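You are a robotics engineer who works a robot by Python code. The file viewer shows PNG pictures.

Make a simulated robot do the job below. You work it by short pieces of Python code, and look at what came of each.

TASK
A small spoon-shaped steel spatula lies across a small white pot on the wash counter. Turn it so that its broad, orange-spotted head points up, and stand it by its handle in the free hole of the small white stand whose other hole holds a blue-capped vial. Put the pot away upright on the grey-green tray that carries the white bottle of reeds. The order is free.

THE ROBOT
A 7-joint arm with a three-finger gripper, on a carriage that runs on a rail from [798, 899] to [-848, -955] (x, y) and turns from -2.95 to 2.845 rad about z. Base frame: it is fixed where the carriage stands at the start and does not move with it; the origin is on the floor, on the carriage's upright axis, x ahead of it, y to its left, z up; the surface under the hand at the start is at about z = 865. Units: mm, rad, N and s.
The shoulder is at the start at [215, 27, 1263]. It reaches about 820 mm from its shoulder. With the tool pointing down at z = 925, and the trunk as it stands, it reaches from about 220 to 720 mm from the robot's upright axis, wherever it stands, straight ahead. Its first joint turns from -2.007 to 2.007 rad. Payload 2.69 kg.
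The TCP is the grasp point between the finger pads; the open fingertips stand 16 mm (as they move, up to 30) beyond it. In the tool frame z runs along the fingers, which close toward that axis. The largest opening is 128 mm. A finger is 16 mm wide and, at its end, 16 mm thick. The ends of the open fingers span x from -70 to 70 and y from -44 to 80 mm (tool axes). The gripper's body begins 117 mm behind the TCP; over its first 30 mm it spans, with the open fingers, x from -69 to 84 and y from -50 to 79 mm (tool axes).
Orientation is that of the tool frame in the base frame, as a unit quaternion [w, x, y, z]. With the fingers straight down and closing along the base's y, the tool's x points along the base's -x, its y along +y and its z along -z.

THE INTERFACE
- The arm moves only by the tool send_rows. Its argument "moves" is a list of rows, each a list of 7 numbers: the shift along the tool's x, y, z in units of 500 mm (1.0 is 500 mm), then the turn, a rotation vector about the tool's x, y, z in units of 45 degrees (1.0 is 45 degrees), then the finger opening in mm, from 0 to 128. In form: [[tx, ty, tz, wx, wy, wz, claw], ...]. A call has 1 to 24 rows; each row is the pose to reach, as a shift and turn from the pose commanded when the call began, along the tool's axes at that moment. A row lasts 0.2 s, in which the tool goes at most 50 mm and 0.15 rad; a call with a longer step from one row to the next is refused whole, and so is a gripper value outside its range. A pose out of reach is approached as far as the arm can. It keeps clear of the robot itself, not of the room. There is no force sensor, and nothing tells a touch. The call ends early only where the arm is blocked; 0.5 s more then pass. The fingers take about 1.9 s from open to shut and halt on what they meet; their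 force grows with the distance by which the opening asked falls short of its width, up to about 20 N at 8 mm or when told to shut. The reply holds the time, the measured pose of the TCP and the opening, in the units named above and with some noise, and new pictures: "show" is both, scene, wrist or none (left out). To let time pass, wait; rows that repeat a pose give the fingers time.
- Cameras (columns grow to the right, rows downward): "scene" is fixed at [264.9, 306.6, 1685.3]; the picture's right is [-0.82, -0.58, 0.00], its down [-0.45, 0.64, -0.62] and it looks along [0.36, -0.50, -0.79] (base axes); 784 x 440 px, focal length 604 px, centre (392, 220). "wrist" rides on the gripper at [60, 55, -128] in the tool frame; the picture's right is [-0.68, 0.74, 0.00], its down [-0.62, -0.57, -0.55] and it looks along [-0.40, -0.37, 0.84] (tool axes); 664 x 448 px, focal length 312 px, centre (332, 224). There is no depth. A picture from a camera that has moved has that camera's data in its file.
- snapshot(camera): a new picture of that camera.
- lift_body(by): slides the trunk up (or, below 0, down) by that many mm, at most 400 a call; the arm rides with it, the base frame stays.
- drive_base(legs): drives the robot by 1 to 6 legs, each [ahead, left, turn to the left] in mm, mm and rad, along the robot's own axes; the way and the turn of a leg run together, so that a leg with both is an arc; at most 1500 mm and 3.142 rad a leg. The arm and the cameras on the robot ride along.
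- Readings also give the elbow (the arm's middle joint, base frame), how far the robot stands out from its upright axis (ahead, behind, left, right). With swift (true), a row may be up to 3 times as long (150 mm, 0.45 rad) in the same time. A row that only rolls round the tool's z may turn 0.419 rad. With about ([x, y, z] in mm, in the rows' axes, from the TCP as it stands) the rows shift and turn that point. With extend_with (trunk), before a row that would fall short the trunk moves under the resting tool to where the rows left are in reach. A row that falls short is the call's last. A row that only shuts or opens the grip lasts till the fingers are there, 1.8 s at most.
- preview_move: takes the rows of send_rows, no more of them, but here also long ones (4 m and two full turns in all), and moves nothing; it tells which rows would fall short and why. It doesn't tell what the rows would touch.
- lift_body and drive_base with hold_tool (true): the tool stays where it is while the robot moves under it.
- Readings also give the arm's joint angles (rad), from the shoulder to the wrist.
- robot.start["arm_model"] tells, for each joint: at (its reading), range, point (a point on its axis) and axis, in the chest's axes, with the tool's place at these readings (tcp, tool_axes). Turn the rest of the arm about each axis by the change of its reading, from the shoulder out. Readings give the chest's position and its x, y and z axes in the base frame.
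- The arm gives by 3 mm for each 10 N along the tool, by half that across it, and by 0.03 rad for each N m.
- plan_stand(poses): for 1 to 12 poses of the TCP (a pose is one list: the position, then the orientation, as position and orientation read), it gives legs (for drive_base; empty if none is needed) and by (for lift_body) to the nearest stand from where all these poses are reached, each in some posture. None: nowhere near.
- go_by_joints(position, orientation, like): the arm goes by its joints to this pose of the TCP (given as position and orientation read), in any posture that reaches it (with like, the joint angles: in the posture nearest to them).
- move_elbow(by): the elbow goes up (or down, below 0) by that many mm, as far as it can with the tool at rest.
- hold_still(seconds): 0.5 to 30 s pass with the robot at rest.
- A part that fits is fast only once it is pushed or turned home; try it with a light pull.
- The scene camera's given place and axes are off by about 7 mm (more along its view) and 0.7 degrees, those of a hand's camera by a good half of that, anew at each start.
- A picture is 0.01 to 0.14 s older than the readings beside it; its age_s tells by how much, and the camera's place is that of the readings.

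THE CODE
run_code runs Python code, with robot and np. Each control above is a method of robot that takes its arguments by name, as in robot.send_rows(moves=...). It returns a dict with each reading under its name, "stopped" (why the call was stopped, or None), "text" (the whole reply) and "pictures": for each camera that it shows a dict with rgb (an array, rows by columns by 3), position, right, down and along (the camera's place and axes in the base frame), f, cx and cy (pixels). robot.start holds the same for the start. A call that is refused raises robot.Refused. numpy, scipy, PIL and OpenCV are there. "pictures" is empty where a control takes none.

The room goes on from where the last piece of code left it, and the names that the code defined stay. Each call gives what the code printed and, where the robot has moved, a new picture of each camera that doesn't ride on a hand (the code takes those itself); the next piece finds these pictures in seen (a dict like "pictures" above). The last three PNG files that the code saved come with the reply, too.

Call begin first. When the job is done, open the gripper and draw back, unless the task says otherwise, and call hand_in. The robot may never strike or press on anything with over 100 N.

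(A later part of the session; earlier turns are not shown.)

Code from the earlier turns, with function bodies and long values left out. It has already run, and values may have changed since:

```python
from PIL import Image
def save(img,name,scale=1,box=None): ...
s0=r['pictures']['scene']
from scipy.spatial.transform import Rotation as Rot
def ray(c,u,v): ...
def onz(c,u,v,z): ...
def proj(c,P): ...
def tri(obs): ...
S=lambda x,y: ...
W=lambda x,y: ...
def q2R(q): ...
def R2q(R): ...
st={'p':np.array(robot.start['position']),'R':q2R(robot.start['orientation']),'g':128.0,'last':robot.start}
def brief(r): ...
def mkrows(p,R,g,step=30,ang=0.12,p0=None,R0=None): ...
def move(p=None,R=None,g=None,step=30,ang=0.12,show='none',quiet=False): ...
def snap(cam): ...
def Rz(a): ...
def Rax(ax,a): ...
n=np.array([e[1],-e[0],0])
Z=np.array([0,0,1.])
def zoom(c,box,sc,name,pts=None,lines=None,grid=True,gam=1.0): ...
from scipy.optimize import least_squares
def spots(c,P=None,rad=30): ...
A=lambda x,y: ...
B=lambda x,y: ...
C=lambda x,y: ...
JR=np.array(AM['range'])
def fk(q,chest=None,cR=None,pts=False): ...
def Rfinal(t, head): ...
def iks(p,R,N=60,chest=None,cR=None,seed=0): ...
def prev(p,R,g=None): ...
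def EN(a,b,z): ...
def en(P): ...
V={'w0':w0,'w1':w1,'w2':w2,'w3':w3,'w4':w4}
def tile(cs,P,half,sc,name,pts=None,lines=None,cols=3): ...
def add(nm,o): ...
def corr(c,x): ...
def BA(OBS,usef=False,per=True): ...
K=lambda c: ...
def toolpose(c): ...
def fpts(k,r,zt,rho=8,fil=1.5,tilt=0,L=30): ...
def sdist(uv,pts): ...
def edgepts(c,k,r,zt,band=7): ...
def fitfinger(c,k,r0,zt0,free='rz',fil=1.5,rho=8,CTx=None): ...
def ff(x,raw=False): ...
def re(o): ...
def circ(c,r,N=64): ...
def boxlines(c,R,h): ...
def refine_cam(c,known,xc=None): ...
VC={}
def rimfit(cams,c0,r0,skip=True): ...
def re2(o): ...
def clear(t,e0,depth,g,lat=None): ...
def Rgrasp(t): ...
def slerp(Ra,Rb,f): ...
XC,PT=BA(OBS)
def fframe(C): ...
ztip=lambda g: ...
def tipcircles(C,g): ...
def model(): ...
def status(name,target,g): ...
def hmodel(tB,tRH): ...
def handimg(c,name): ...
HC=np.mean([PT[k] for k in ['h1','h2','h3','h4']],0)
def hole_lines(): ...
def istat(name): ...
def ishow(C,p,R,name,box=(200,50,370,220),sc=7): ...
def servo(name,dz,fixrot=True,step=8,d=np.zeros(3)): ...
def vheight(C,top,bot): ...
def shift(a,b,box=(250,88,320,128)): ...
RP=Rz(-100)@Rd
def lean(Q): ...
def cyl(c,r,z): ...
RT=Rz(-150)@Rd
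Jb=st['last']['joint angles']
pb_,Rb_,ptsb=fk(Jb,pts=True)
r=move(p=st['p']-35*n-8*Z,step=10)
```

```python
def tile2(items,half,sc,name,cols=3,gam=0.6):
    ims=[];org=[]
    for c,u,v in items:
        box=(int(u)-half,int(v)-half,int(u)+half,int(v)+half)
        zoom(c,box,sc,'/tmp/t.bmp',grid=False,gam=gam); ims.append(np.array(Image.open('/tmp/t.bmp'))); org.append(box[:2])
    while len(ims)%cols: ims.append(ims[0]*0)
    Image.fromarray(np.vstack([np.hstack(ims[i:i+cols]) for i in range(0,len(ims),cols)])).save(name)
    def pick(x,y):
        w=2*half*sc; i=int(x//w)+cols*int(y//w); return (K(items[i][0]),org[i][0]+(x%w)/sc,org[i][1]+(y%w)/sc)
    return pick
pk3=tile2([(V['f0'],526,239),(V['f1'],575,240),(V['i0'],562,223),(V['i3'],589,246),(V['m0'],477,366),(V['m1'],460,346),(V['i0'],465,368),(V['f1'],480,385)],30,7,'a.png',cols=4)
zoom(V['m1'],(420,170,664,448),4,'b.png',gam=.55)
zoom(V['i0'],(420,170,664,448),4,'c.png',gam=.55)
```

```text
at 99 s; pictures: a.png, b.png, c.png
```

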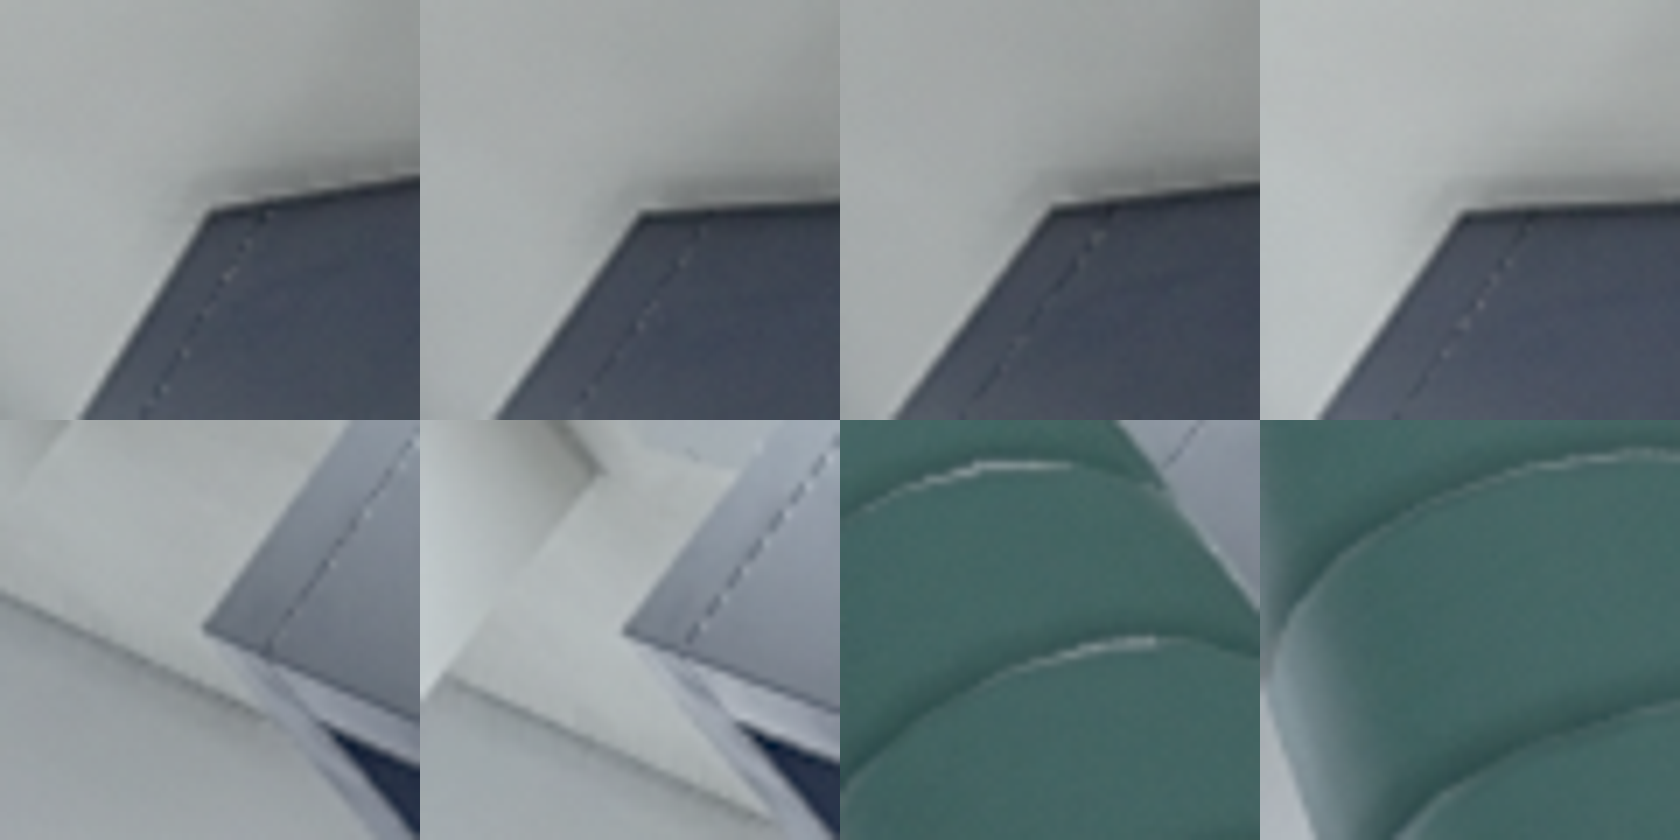

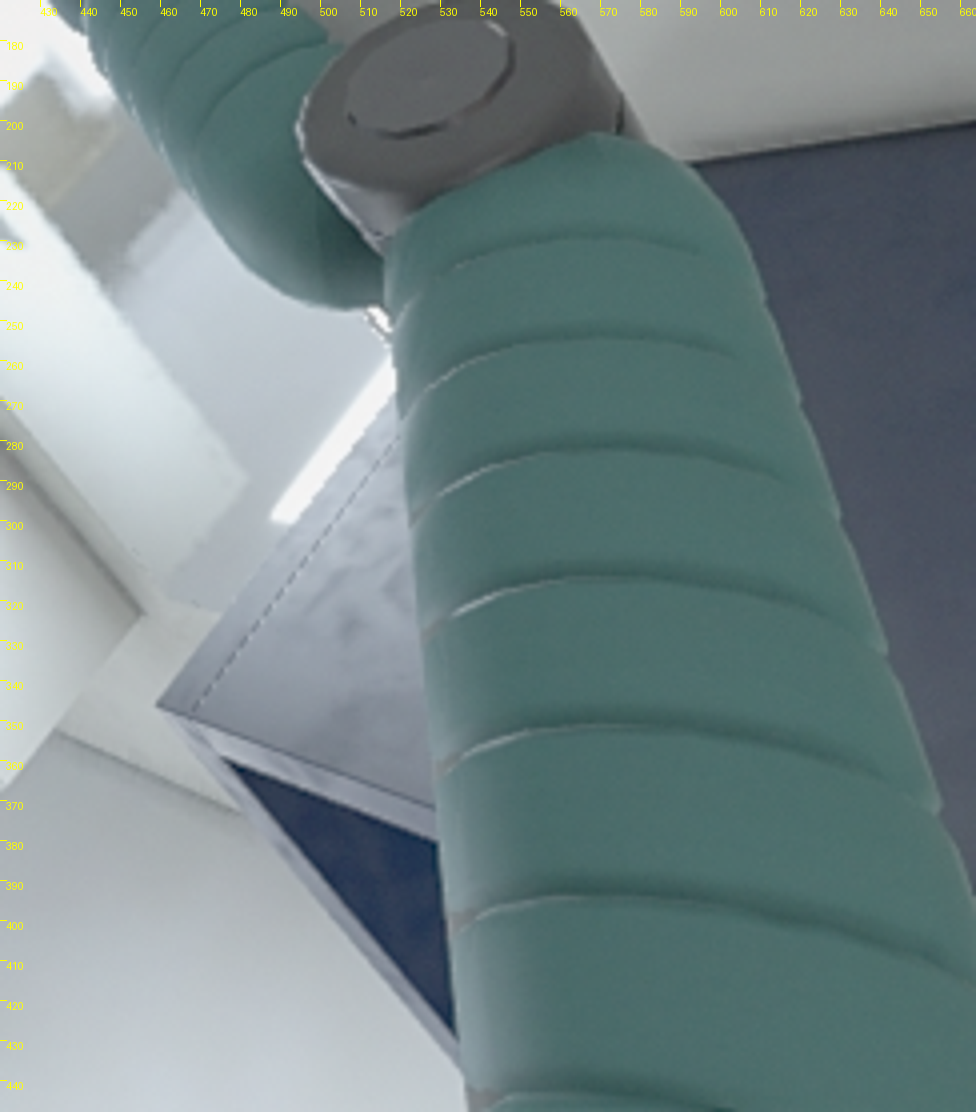

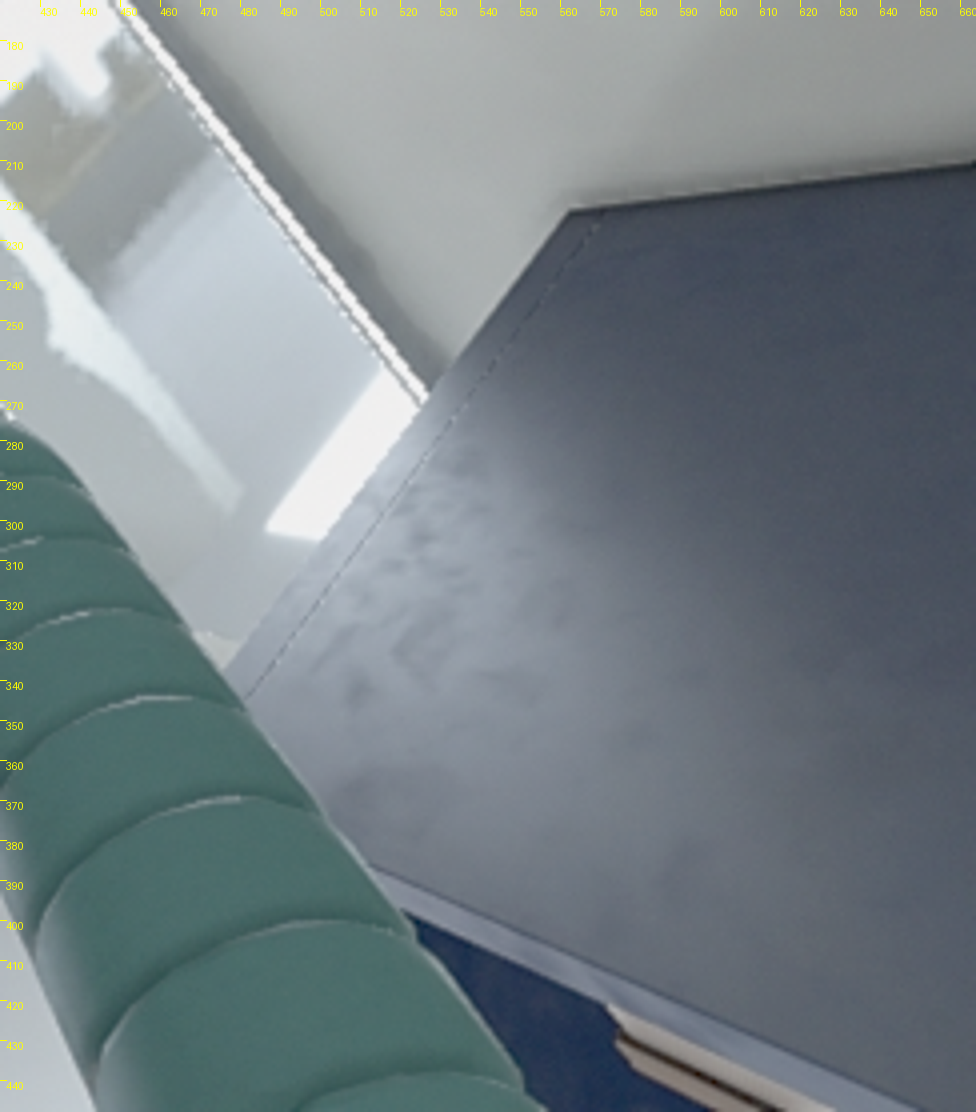

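```python
P1,res=tri([pk3(209,211),pk3(639,213),pk3(1050,208),pk3(1461,214)]); print('back corner',en(P1),res)
P2,res=tri([pk3(203,630),pk3(621,633)]); print('front corner',en(P2),res)
for z in (1320,1340,1360,1380):
    print(z,en(onz(*pk3(209,211),z)),en(onz(*pk3(203,630),z)),en(onz(*pk3(621,633),z)),'edge',en(onz(K(V['i0']),420+372/4,170+866/4,z)),en(onz(K(V['i0']),420+925/4,170+1108/4,z)))
print('wall',en(np.array([787.16,-451.3,871])), 'target',en(np.array([703,-222,912.])))
P,res=tri([(K(V['f0']),928/2,375/2),(K(V['f1']),1180-664,191),(K(V['i3']),1054/2,399/2)]); print('lid far tip',P,en(P),res)
P,res=tri([(K(V['f0']),1168/2,97/2),(K(V['m1']),1259/2,29/2)]); print('lid',P,en(P),res)
```

```text
back corner [-140.94  951.33 1454.68] [[-0.4, 0.2], [0.9, 0.1], [-0.1, -0.2], [-0.4, -0.1]]
front corner [-124.84  508.   1437.63] [[-0.1, 0.1], [0.1, -0.1]]
1320 [  19.72  755.66 1320.  ] [   7.03  455.27 1320.  ] [  25.63  447.12 1320.  ] edge [ 106.45  454.98 1320.  ] [ 228.52  454.32 1320.  ]
1340 [  -4.03  784.8  1340.  ] [ -15.37  464.27 1340.  ] [   0.03  457.43 1340.  ] edge [  88.08  463.73 1340.  ] [ 217.94  463.04 1340.  ]
1360 [ -27.78  813.94 1360.  ] [ -37.78  473.27 1360.  ] [ -25.57  467.75 1360.  ] edge [  69.71  472.49 1360.  ] [ 207.36  471.75 1360.  ]
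1380 [ -51.53  843.08 1380.  ] [ -60.18  482.28 1380.  ] [ -51.17  478.06 1380.  ] edge [  51.33  481.25 1380.  ] [ 196.78  480.47 1380.  ]
wall [191.33 886.95 871.  ] target [305.42 670.98 912.  ]
lid far tip [ 550.   -533.4  1187.68] [ -28.38  765.64 1187.68] [[0.3, -0.3], [-0.2, 0.8], [-0.1, -0.5]]
lid [ 768.6  -435.05 1098.58] [ 190.99  862.28 1098.58] [[-0.0, -0.1], [0.0, 0.1]]
at 99 s; pictures: none, as the robot has not moved
```

```python
zoom(s0,(275,105,350,200),10,'a.png')
# chest height options: elbow / forearm clearance to the shelf edge (n>=490, z>=1400)
def arm_clear(q,chest):
    p,R,ps=fk(q,chest,pts=True); E=np.array([en(x) for x in ps]); out=[]
    for i,j,rad in [(2,3,80),(3,4,80),(4,5,70),(5,6,75)]:
        t=np.linspace(0,1,20)[:,None]; L=E[i]*(1-t)+E[j]*t
        out.append((np.hypot(np.maximum(490-L[:,1],0),np.maximum(1400-L[:,2],0))-rad).min())
    return min(out),E[3]
def ik_near(P,R,q0,chest):
    def f(q):
        a,b=fk(q,chest); return np.r_[(a-P)/50,Rot.from_matrix(b@R.T).as_rotvec()*3,(q-q0)*0.01]
    s=least_squares(f,np.clip(q0,JR[:,0]+.031,JR[:,1]-.031),bounds=(JR[:,0]+.03,JR[:,1]-.03)); return s.x,np.abs(s.fun[:3]).max()*50
print('at the stop',arm_clear(np.array(Jb),np.array([115.5,134.7,1268.7])))
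for cz in (1160,1120,1090):
    ch=np.r_[st['last']['chest position'][:2],cz]; q=np.array(st['last']['joint angles']); print('chest',cz)
    for P,R in [([545,-62,945],RP),([548,-140,945],RP),([555,-222,945],RP),([555,-222,945],RT),([630,-222,945],RT),([703,-222,945],RT),([703,-222,912],RT),([703,-222,960],RT)]:
        q,er=ik_near(np.array(P,float),R,q,ch); c,E=arm_clear(q,ch); print('  ',P,'err %.1f clear %.0f'%(er,c),E,q)
```

```text
at the stop (np.float64(-30.42885163935425), array([ 318.59,  311.36, 1512.61]))
chest 1160
   [545, -62, 945] err 0.0 clear 48 [ 325.35  299.55 1409.32] [-0.07  0.85  0.41  2.21 -0.16  0.61  0.81]
   [548, -140, 945] err 0.0 clear 13 [ 287.42  338.08 1393.78] [ 0.09  0.79  0.51  2.01 -0.19  0.72  0.67]
   [555, -222, 945] err 0.0 clear -9 [ 246.97  378.73 1369.07] [ 0.26  0.69  0.64  1.74 -0.23  0.89  0.56]
   [555, -222, 945] err 0.0 clear -5 [ 253.29  375.66 1363.07] [ 0.16  0.82  0.67  1.67 -0.25  0.93  1.39]
   [630, -222, 945] err 0.0 clear 0 [ 277.01  408.58 1333.95] [ 0.2   0.63  0.8   1.4  -0.3   1.1   1.49]
   [703, -222, 945] err 0.0 clear 30 [ 296.45  444.24 1289.21] [ 0.29  0.4   0.99  1.01 -0.38  1.35  1.54]
   [703, -222, 912] err 0.0 clear 48 [ 298.07  449.95 1273.86] [ 0.27  0.43  1.05  1.03 -0.35  1.26  1.57]
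   [703, -222, 960] err 0.0 clear 20 [ 295.59  441.9  1295.14] [ 0.3   0.38  0.96  0.99 -0.4   1.4   1.53]
chest 1120
   [545, -62, 945] err 0.0 clear 72 [ 325.29  272.76 1384.34] [-0.05  0.82  0.3   2.16 -0.21  0.79  0.77]
   [548, -140, 945] err 0.0 clear 35 [ 289.63  316.37 1369.34] [ 0.11  0.77  0.41  1.97 -0.23  0.89  0.63]
   [555, -222, 945] err 0.0 clear 10 [ 249.62  362.5  1344.81] [ 0.28  0.67  0.56  1.69 -0.28  1.04  0.52]
   [555, -222, 945] err 0.0 clear 14 [ 256.3   360.61 1338.89] [ 0.18  0.8   0.59  1.63 -0.29  1.07  1.35]
   [630, -222, 945] err 0.0 clear 18 [ 277.18  397.46 1309.32] [ 0.21  0.61  0.74  1.35 -0.34  1.24  1.45]
   [703, -222, 945] err 0.0 clear 47 [ 294.67  438.43 1262.71] [ 0.31  0.37  0.93  0.95 -0.44  1.5   1.5 ]
   [703, -222, 912] err 0.0 clear 66 [ 297.14  442.75 1250.76] [ 0.28  0.41  0.98  0.99 -0.39  1.38  1.53]
   [703, -222, 960] err 0.0 clear 39 [ 293.41  437.   1266.89] [ 0.33  0.35  0.92  0.92 -0.46  1.56  1.48]
chest 1090
   [545, -62, 945] err 0.0 clear 86 [ 325.03  254.77 1362.18] [-0.03  0.8   0.23  2.12 -0.25  0.93  0.73]
   [548, -140, 945] err 0.0 clear 51 [ 290.98  301.73 1348.05] [ 0.12  0.75  0.35  1.92 -0.27  1.02  0.6 ]
   [555, -222, 945] err 0.0 clear 25 [ 251.24  351.67 1323.98] [ 0.29  0.65  0.51  1.65 -0.32  1.16  0.48]
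   [555, -222, 945] err 0.0 clear 29 [ 258.19  350.61 1318.11] [ 0.19  0.79  0.54  1.58 -0.33  1.19  1.32]
   [630, -222, 945] err 0.0 clear 32 [ 277.03  390.46 1288.23] [ 0.22  0.6   0.7   1.3  -0.38  1.36  1.41]
   [703, -222, 945] err 0.0 clear 62 [ 292.81  435.93 1239.42] [ 0.34  0.34  0.91  0.87 -0.49  1.63  1.45]
   [703, -222, 912] err 0.0 clear 79 [ 296.14  438.48 1230.31] [ 0.29  0.4   0.94  0.94 -0.43  1.49  1.49]
   [703, -222, 960] err 0.0 clear 55 [ 291.11  435.6  1242.  ] [ 0.36  0.31  0.9   0.83 -0.52  1.7   1.43]
at 99 s; pictures: a.png
```

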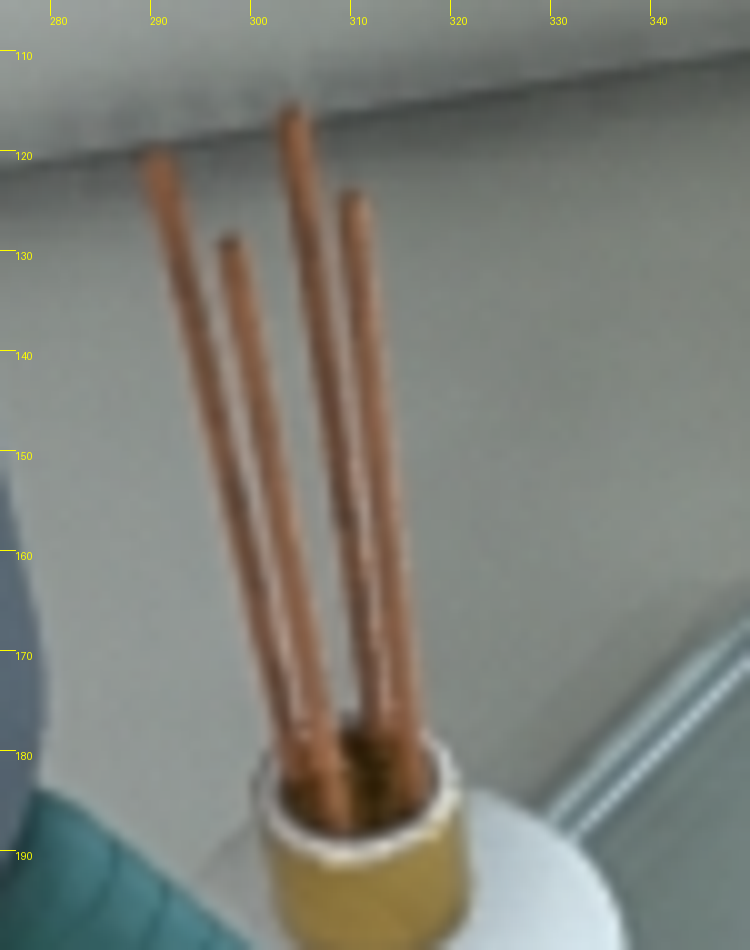

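```python
kn=[(PT['s0'],260+644/5,240+397/5),(PT['s1'],260+617/5,240+378/5),(PT['s2'],260+589/5,240+391/5),(HC,260+940/5,240+450/5),(np.array([657,-351.7,865.]),426,166),(EN(582.5,719.5,863),205.5,207)]
s=least_squares(lambda x:np.r_[np.ravel([proj(corr(s0,x*[1,1,1,1e-3,1e-3,1e-3]),P)-[u,v] for P,u,v in kn])/.7,x[:3]/9,x[3:]/12],np.zeros(6)); XS=s.x*[1,1,1,1e-3,1e-3,1e-3]; print(s.x,s.fun[:12]*.7)
SC=corr(s0,XS)
for a,b in [((238,413),(310.5,124.5)),((247,423),(304.3,115.7)),((255,410),(298,129)),((265,420),(290.8,120.3)),((272.3,315),(310.8,183.5))]:
    print(*tri([(VC['w0'],*a),(SC,*b)]))
def sync(r): st['last']=r; st['p']=np.array(r['position']); st['R']=q2R(r['orientation'])
def mv(**k):
    r=move(**k)
    if r['stopped']: raise RuntimeError('stopped')
    return r
r=mv(p=[540,-30,1055],R=RP,step=12,ang=.04)
r=robot.lift_body(by=-110); print(r['text']); sync(r); assert not r['stopped']
r=robot.lift_body(by=-62,hold_tool=True); print(r['text']); sync(r); assert not r['stopped']
print(arm_clear(np.array(r['joint angles']),np.array(r['chest position'])))
V['t2']=snap('wrist'); save(V['t2']['rgb'],'a.png',2)
```

```text
[ 12.91  -0.21  -6.35  -3.95 -14.26   1.48] [ 0.15  0.15  0.33  0.02  0.19 -0.12  0.05 -0.06 -0.35  0.49 -0.42 -0.46]
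[ 688.99 -110.67 1138.31] [[0.3, 0.3], [0.3, 0.2]]
[ 706.55 -118.65 1138.73] [[0.4, 0.3], [0.3, 0.2]]
[ 696.67  -94.77 1138.27] [[0.6, 0.5], [0.5, 0.3]]
[ 715.26 -101.75 1138.49] [[0.7, 0.5], [0.6, 0.3]]
[ 701.4  -104.33 1017.46] [[0.4, 0.7], [0.5, 0.5]]
t 100.0 pos [544.1, -31.2, 1054.9] err [ 4.1 -1.2 -0.1] rot err deg [0.03 0.32 0.02] g 59.5 stopped None 
  J [-0.133, 0.853, 0.374, 2.267, -0.154, 0.586, 0.874] elbow [435.8, 62.5, 1521.3]
time: 101.8
position: [542.4, -31.2, 946.0]
orientation: [-0.002, 0.766, 0.643, -0.001]
gripper_width: 59.5
joint angles: [-0.134, 0.859, 0.374, 2.264, -0.154, 0.59, 0.871]
elbow: [435.4, 62.7, 1410.9]
trunk travel left (down, up): [-776.0, 214.0]
robot x, y, heading: [117.8, 129.7, -0.003]
stands out: [909.0, 1195.0, 1005.0, 1328.0]
chest position: [118.7, 133.4, 1159.8]
chest axes: [[1.0, -0.0017, 0.0], [0.0017, 1.0, 0.0001], [0.0, -0.0001, 1.0]]
time: 103.4
position: [542.6, -31.1, 946.2]
orientation: [-0.002, 0.766, 0.643, -0.001]
gripper_width: 59.5
joint angles: [-0.099, 0.81, 0.202, 2.189, -0.234, 0.88, 0.805]
elbow: [402.3, 88.3, 1372.1]
trunk travel left (down, up): [-714.0, 276.0]
robot x, y, heading: [117.9, 129.7, -0.003]
stands out: [909.0, 1195.0, 1005.0, 1328.0]
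chest position: [117.2, 133.1, 1098.8]
chest axes: [[1.0, -0.0017, 0.0], [0.0017, 1.0, 0.0], [0.0, 0.0, 1.0]]
(np.float64(95.68515395200066), array([ 335.22,  240.55, 1373.15]))
at 103 s; pictures: scene, a.png
```

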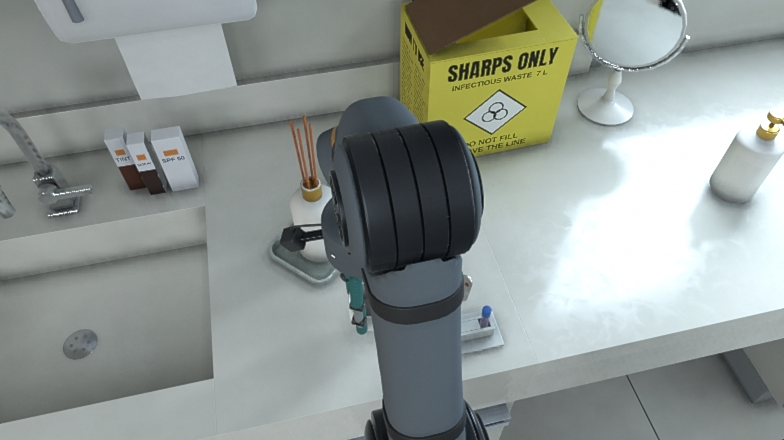

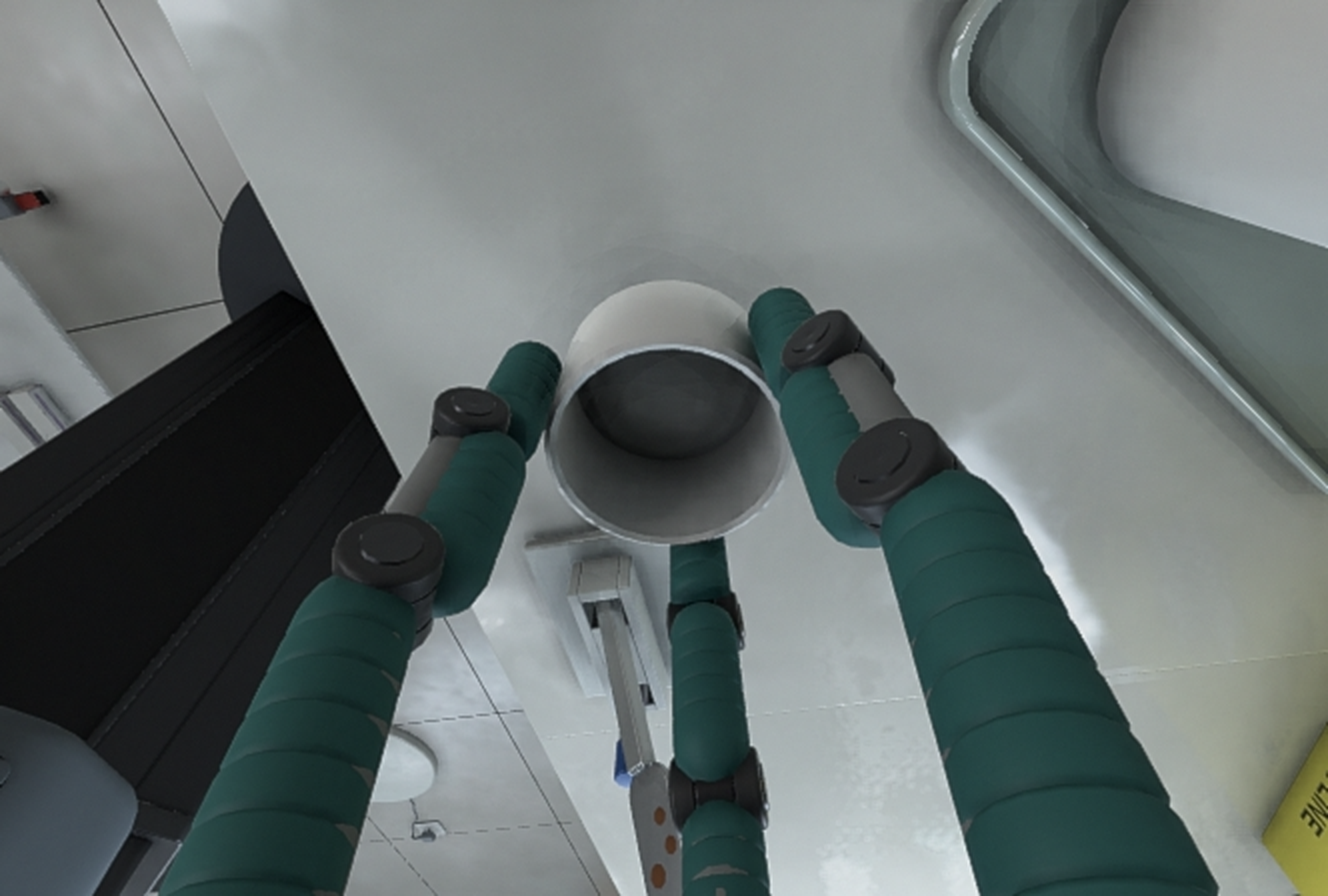

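```python
def clr(r): print('   clear',arm_clear(np.array(r['joint angles']),np.array(r['chest position'])),'chest z',r['chest position'][2])
for P in ([552,-90,942],[553,-150,942],[560,-215,942]):
    r=mv(p=P,R=RP,step=12); clr(r)
V['t3']=snap('wrist')
prev([560,-215,942],RT); r=mv(p=[560,-215,942],R=RT,ang=.08); clr(r)
V['t4']=snap('wrist')
save(V['t3']['rgb'],'a.png',2); save(V['t4']['rgb'],'b.png',2)
prev([703,-215,942],RT); prev([703,-215,910],RT)
```

```text
t 104.8 pos [553.1, -92.2, 942.4] err [ 1.1 -2.2  0.4] rot err deg [-0.06  0.25  0.02] g 59.5 stopped None 
  J [0.014, 0.778, 0.309, 2.049, -0.244, 0.913, 0.714] elbow [420.7, 46.9, 1362.1]
   clear (np.float64(66.98637857078862), array([ 313.42,  281.41, 1361.8 ])) chest z 1098.8
t 106.5 pos [551.7, -152.0, 941.3] err [-1.3 -2.  -0.7] rot err deg [ 0.06 -0.25 -0.14] g 59.5 stopped None 
  J [0.141, 0.737, 0.401, 1.892, -0.257, 0.99, 0.599] elbow [426.4, -0.7, 1348.7]
   clear (np.float64(40.67375370491271), array([ 283.82,  315.86, 1349.61])) chest z 1098.8
t 108.1 pos [559.3, -216.0, 941.9] err [-0.7 -1.  -0.1] rot err deg [ 0.06 -0.25 -0.14] g 59.5 stopped None 
  J [0.271, 0.66, 0.527, 1.67, -0.293, 1.108, 0.511] elbow [435.4, -49.1, 1329.7]
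   clear (np.float64(22.420914502704562), array([ 252.26,  354.88, 1329.38])) chest z 1098.8
PREVIEW every row is in reach
t 110.8 pos [560.2, -216.0, 941.1] err [ 0.2 -1.  -0.9] rot err deg [ 0.14 -0.08  0.27] g 59.5 stopped None 
  J [0.166, 0.791, 0.562, 1.607, -0.309, 1.141, 1.344] elbow [437.8, -45.5, 1323.4]
   clear (np.float64(26.544353729008165), array([ 260.76,  353.45, 1323.15])) chest z 1098.8
PREVIEW every row is in reach
PREVIEW every row is in reach
at 111 s; pictures: scene, a.png, b.png
```

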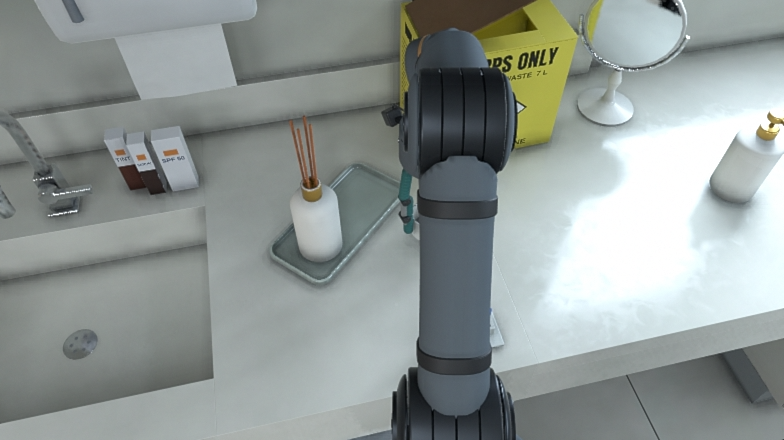

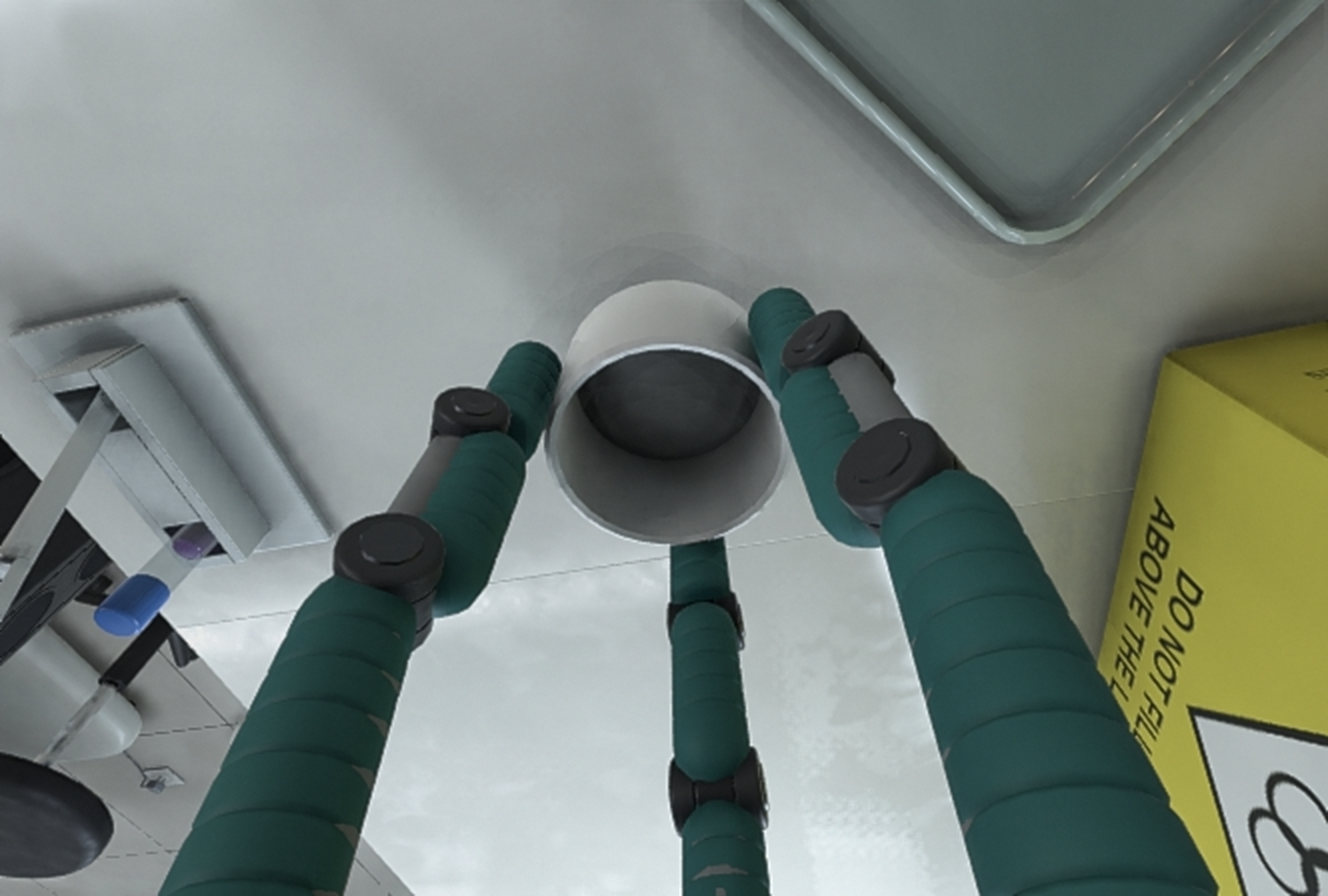

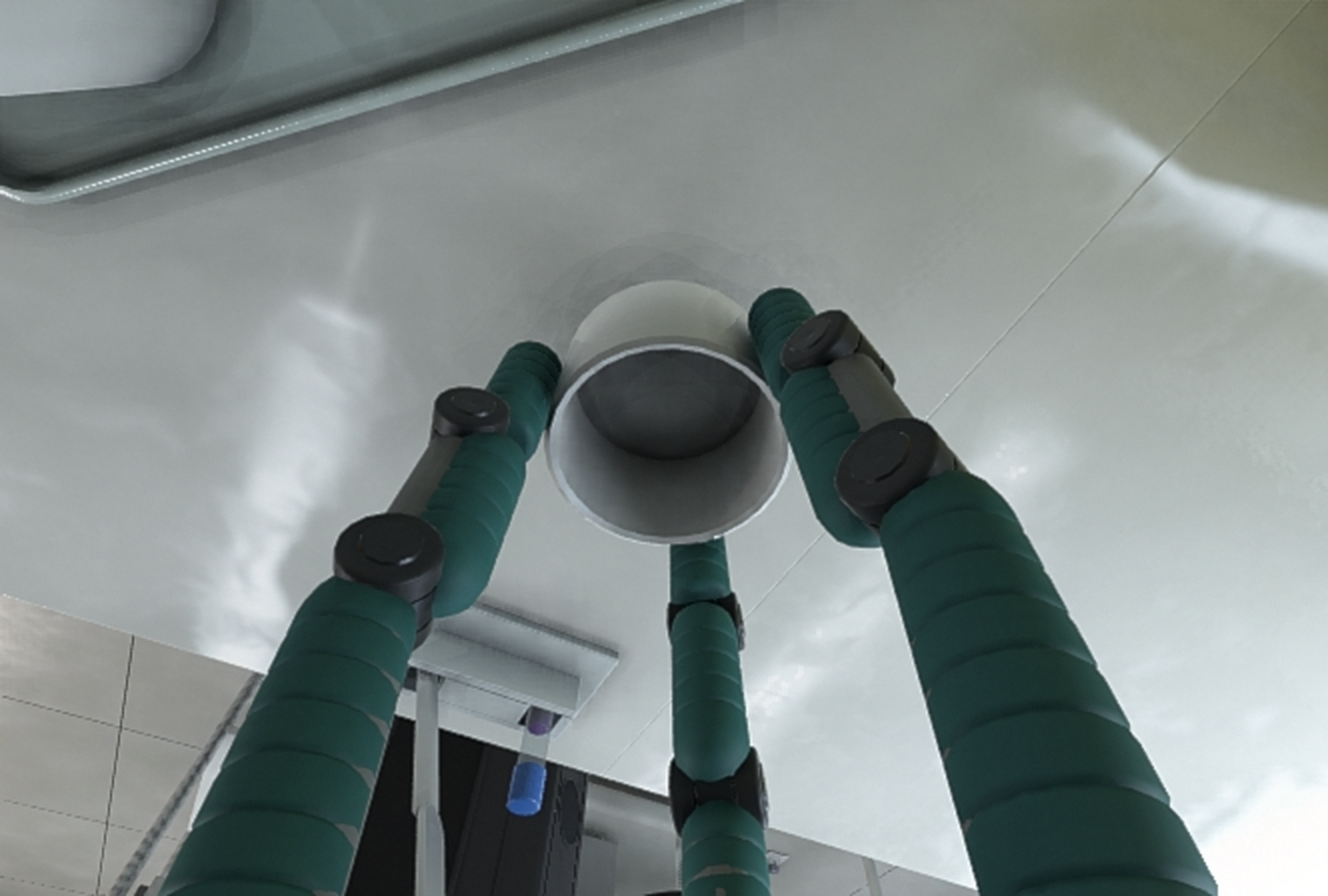

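```python
P,res=tri([(K(V['t3']),1032/2,238/2),(K(V['t0']),1055/2,336/2),(K(V['t1']),1083/2,313/2),(VC['w4'],312.5,377)]); print('rim corner',P,res); zr=P[2]
c=K(V['t0'])
print([onz(c,u/2,v/2,zr)[:2] for u,v in [(740,65),(900,207),(1020,317),(1095,315),(1235,205),(1245,120),(1190,50)]])
assert zr<886
for P in ([610,-215,942],[660,-215,942],[703,-213,942]):
    r=mv(p=P,step=10); clr(r)
V['t5']=snap('wrist'); save(V['t5']['rgb'],'a.png',2); print(fframe(K(V['t5']))[0])
```

```text
rim corner [ 653.34 -278.69  875.83] [[2.0, -1.9], [-0.6, 0.7], [-0.4, 0.3], [0.0, -0.2]]
[array([642.29, -60.04]), array([ 646.36, -160.5 ]), array([ 648.93, -254.26]), array([ 674.22, -284.51]), array([ 746.84, -286.69]), array([ 767.2 , -253.48]), array([ 765.41, -208.02])]
t 112.5 pos [609.0, -217.7, 941.1] err [-1.  -2.7 -0.9] rot err deg [ 0.14 -0.08  0.13] g 59.5 stopped None 
  J [0.187, 0.67, 0.66, 1.424, -0.342, 1.244, 1.41] elbow [465.0, -49.6, 1301.3]
   clear (np.float64(25.92706344170611), array([ 273.29,  379.1 , 1304.29])) chest z 1098.8
t 114.1 pos [659.9, -216.7, 941.8] err [-0.1 -1.7 -0.2] rot err deg [ 0.14 -0.08  0.13] g 59.5 stopped None 
  J [0.234, 0.525, 0.775, 1.194, -0.393, 1.389, 1.459] elbow [494.8, -61.8, 1279.4]
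   clear (np.float64(37.16838530891182), array([ 286.18,  406.7 , 1279.46])) chest z 1098.8
t 115.7 pos [702.0, -214.3, 941.5] err [-1.  -1.3 -0.5] rot err deg [ 0.14 -0.08  0.13] g 59.5 stopped None 
  J [0.3, 0.375, 0.899, 0.948, -0.45, 1.541, 1.485] elbow [521.4, -67.8, 1249.0]
   clear (np.float64(56.40358114048104), array([ 296.96,  431.55, 1250.2 ])) chest z 1098.8
[ 702.84 -214.75  940.42]
at 116 s; pictures: scene, a.png
```

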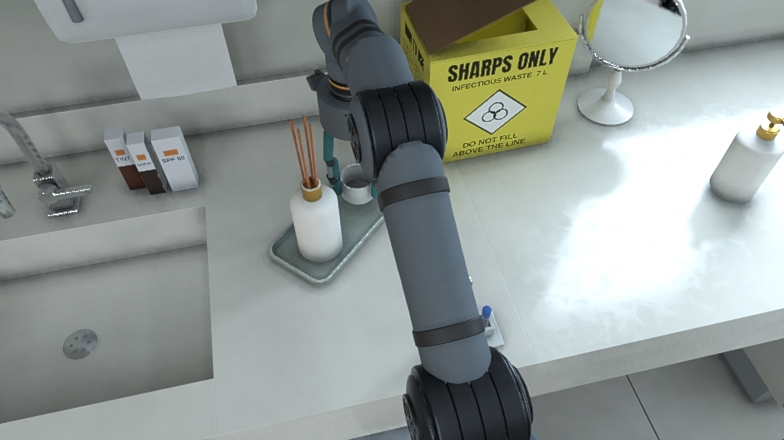

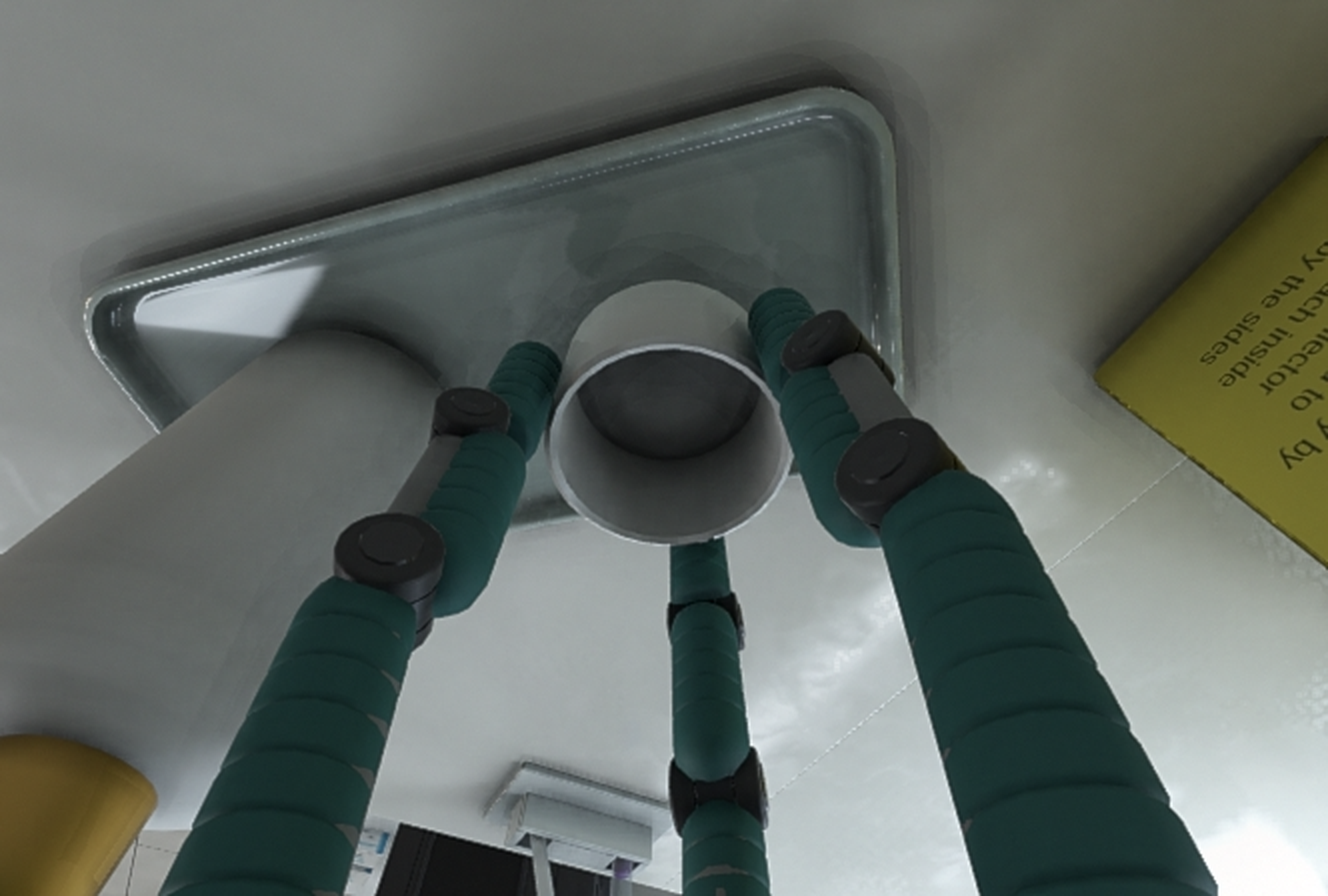

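```python
r=mv(p=[706.5,-212,919],step=5)
V['u0']=snap('wrist'); Cc=K(V['u0']); Pc=np.array([765,-265,872.]); u,v=proj(Cc,Pc); print(u,v)
bx=(int(u)-35,max(2,int(v)-25),int(u)+45,int(v)+30)
J2=np.column_stack([proj(Cc,Pc-d)-proj(Cc,Pc) for d in np.eye(3)]); print(J2)
prevc=V['u0']; tot=np.zeros(2)
for k in range(5):
    r=mv(p=st['p']-1.5*Z,step=1.5,quiet=True); c=snap('wrist')
    print(round(st['p'][2],1),r['position'],np.array(r['position'])-st['p'],fframe(K(c))[0],'px',shift(prevc,c,bx),'pot px',shift(V['u0'],c,(300,165,370,185)))
    prevc=c
save(c['rgb'],'a.png',2)
```

```text
t 117.1 pos [708.1, -212.6, 918.9] err [ 1.6 -0.6 -0.1] rot err deg [ 0.14 -0.08  0.13] g 59.5 stopped None 
  J [0.278, 0.396, 0.934, 0.969, -0.422, 1.471, 1.513] elbow [522.4, -65.2, 1242.3]
419.32858093691914 58.38374499636561
[[ 0.13  2.14 -0.49]
 [ 2.32 -0.5  -0.21]]
917.5 [705.5, -212.3, 916.5] [-1.  -0.3 -1. ] [ 707.35 -213.33  914.79] px [ 0.01 -0.65] pot px [-0. -0.]
916.0 [706.9, -212.3, 915.2] [ 0.4 -0.3 -0.8] [ 708.23 -212.16  914.9 ] px [0.3  0.74] pot px [ 0. -0.]
914.5 [706.5, -213.2, 913.9] [ 0.  -1.2 -0.6] [ 707.23 -212.26  914.23] px [-0.07  1.77] pot px [ 0.   -0.02]
913.0 [706.5, -213.2, 913.8] [ 0.  -1.2  0.8] [ 707.17 -212.26  914.11] px [ 0.43 -0.83] pot px [0.01 0.02]
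911.5 [706.4, -213.1, 913.8] [-0.1 -1.1  2.3] [ 707.21 -212.2   914.18] px [ 0.02 -0.02] pot px [-0.03 -0.02]
at 120 s; pictures: scene, a.png
```

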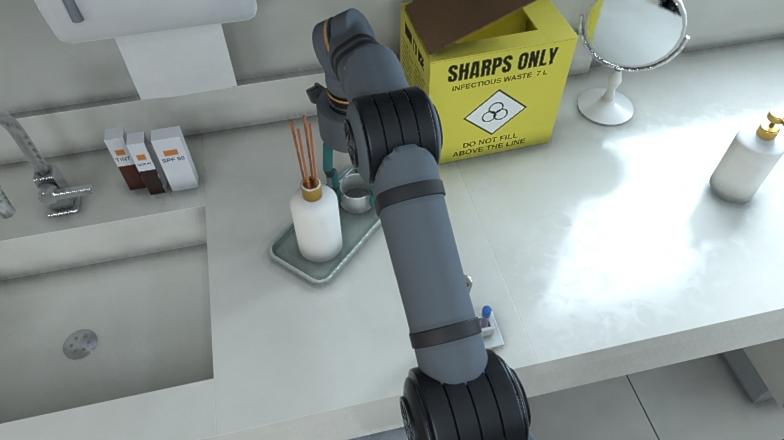

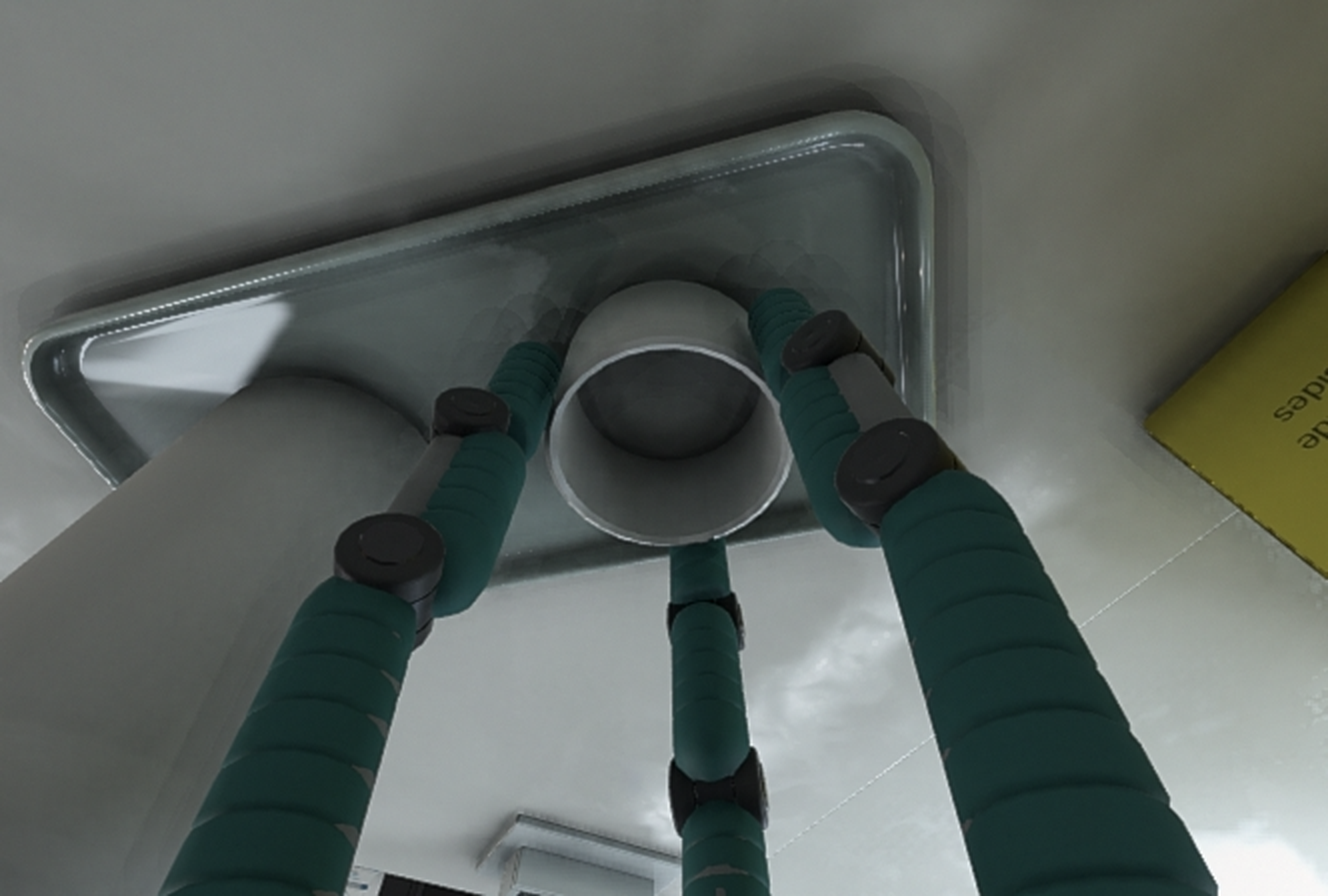

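```python
r=mv(p=np.r_[st['p'][:2],913.3],step=2)
r=robot.send_rows(moves=[[0,0,0,0,0,0,g] for g in (58,64,70,78)],show='none'); st['g']=78; brief(r); st['last']=r
V['u1']=snap('wrist')
r=mv(p=np.r_[st['p'][:2],954],step=8); clr(r)
V['u2']=snap('wrist'); save(V['u1']['rgb'],'a.png',1.5); save(V['u2']['rgb'],'b.png',1.5)
prev([560,-212,954],RT)
```

```text
t 120.6 pos [706.4, -213.1, 913.8] err [-0.1 -1.1  0.5] rot err deg [ 0.14 -0.08  0.13] g 59.5 stopped None 
  J [0.276, 0.4, 0.944, 0.97, -0.417, 1.457, 1.517] elbow [526.4, -68.0, 1237.5]
t 121.8 pos [706.5, -212.6, 913.7] err [ 0.  -0.6  0.4] rot err deg [ 0.14 -0.08  0.13] g 78.1 stopped None 
  J [0.274, 0.403, 0.942, 0.976, -0.415, 1.452, 1.518] elbow [525.6, -66.9, 1241.0]
t 123.4 pos [705.8, -213.8, 954.8] err [-0.7 -1.8  0.8] rot err deg [ 0.14 -0.08  0.27] g 78.1 stopped None 
  J [0.325, 0.337, 0.894, 0.899, -0.478, 1.613, 1.47] elbow [518.4, -68.6, 1252.0]
   clear (np.float64(50.81965053935119), array([ 296.68,  432.19, 1251.42])) chest z 1098.8
PREVIEW every row is in reach
at 123 s; pictures: scene, a.png, b.png
```

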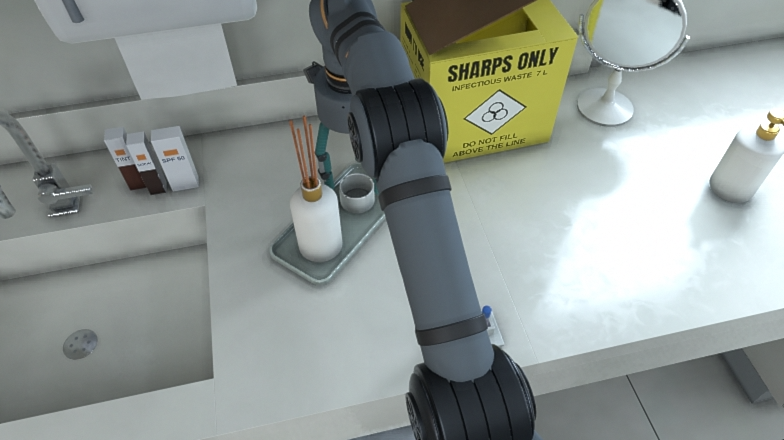

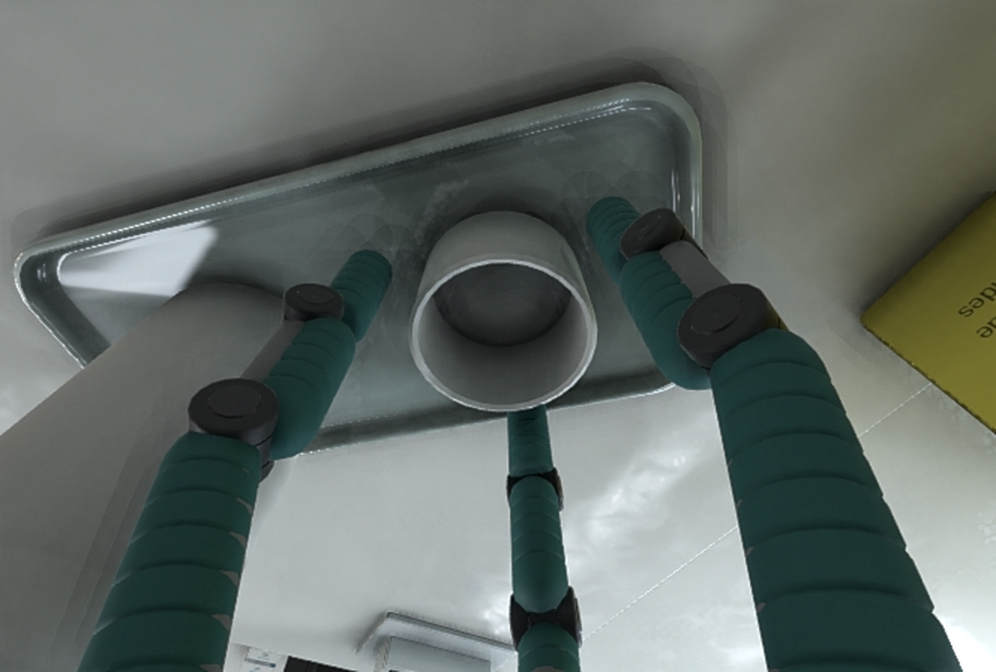

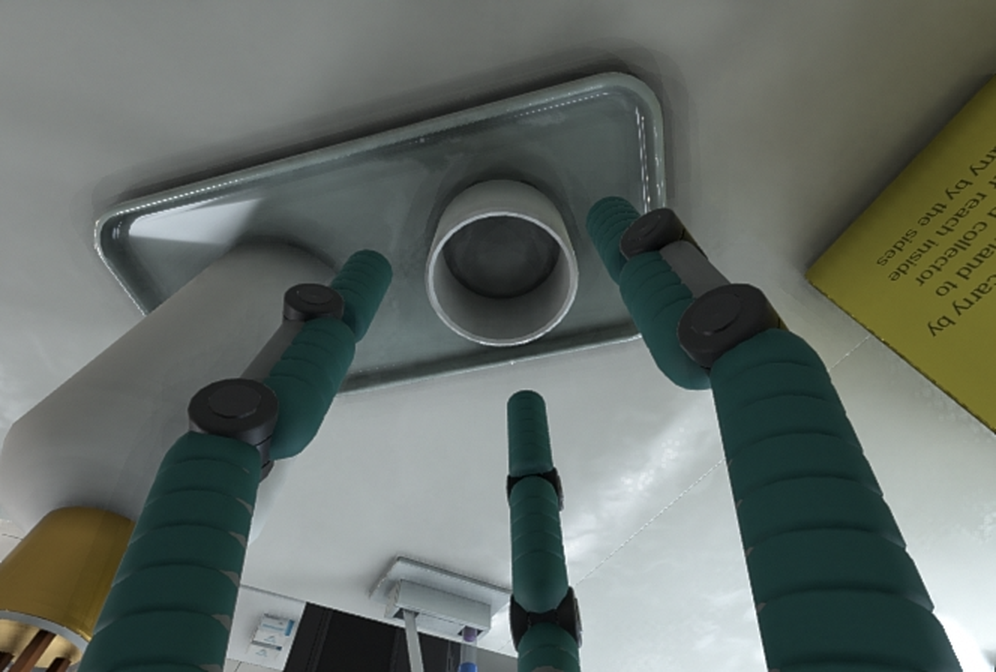

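```python
r=mv(g=56)
for P in ([660,-215,950],[610,-215,946],[560,-215,942]):
    r=mv(p=P,step=10,quiet=True); clr(r)
r=mv(R=RP,ang=.08); clr(r)
for P in ([553,-150,942],[552,-90,942],[545,-20,945],[530,40,975]):
    r=mv(p=P,step=12,quiet=True); clr(r)
brief(r)
r=mv(g=128)
V['v0']=snap('wrist'); save(V['v0']['rgb'],'a.png',2)
```

```text
t 124.1 pos [705.8, -214.0, 954.3] err [-0.7 -2.   0.3] rot err deg [ 0.14 -0.08  0.27] g 56.5 stopped None 
  J [0.325, 0.339, 0.895, 0.899, -0.478, 1.611, 1.47] elbow [518.4, -69.9, 1252.1]
   clear (np.float64(31.227402628205667), array([ 284.72,  403.8 , 1283.63])) chest z 1098.8
   clear (np.float64(23.195595261884122), array([ 273.07,  377.27, 1306.68])) chest z 1098.8
   clear (np.float64(26.197509381025085), array([ 259.74,  352.71, 1324.13])) chest z 1098.8
t 131.2 pos [561.7, -215.4, 942.0] err [ 1.7 -0.4  0. ] rot err deg [ 0.   -0.    0.02] g 56.5 stopped None 
  J [0.274, 0.649, 0.522, 1.676, -0.298, 1.105, 0.522] elbow [433.2, -48.2, 1328.1]
   clear (np.float64(22.113419302575963), array([ 253.86,  353.97, 1330.33])) chest z 1098.8
   clear (np.float64(40.657992158947565), array([ 284.15,  316.64, 1349.54])) chest z 1098.8
   clear (np.float64(66.98615393379589), array([ 312.34,  281.6 , 1362.24])) chest z 1098.8
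   clear (np.float64(100.87884103937003), array([ 339.26,  235.54, 1374.23])) chest z 1098.8
   clear (np.float64(116.36888324026202), array([ 351.69,  172.01, 1385.52])) chest z 1098.8
t 137.9 pos [529.8, 39.3, 974.0] err [-0.2 -0.7 -1. ] rot err deg [-0.09 -0.07 -0.3 ] g 56.5 stopped None 
  J [-0.223, 0.796, 0.014, 2.295, -0.258, 0.969, 0.918] elbow [362.7, 145.0, 1385.2]
t 139.2 pos [529.6, 39.2, 974.1] err [-0.4 -0.8 -0.9] rot err deg [-0.09 -0.07 -0.3 ] g 127.7 stopped None 
  J [-0.223, 0.796, 0.012, 2.295, -0.258, 0.97, 0.918] elbow [363.1, 147.6, 1386.4]
at 139 s; pictures: scene, a.png
```

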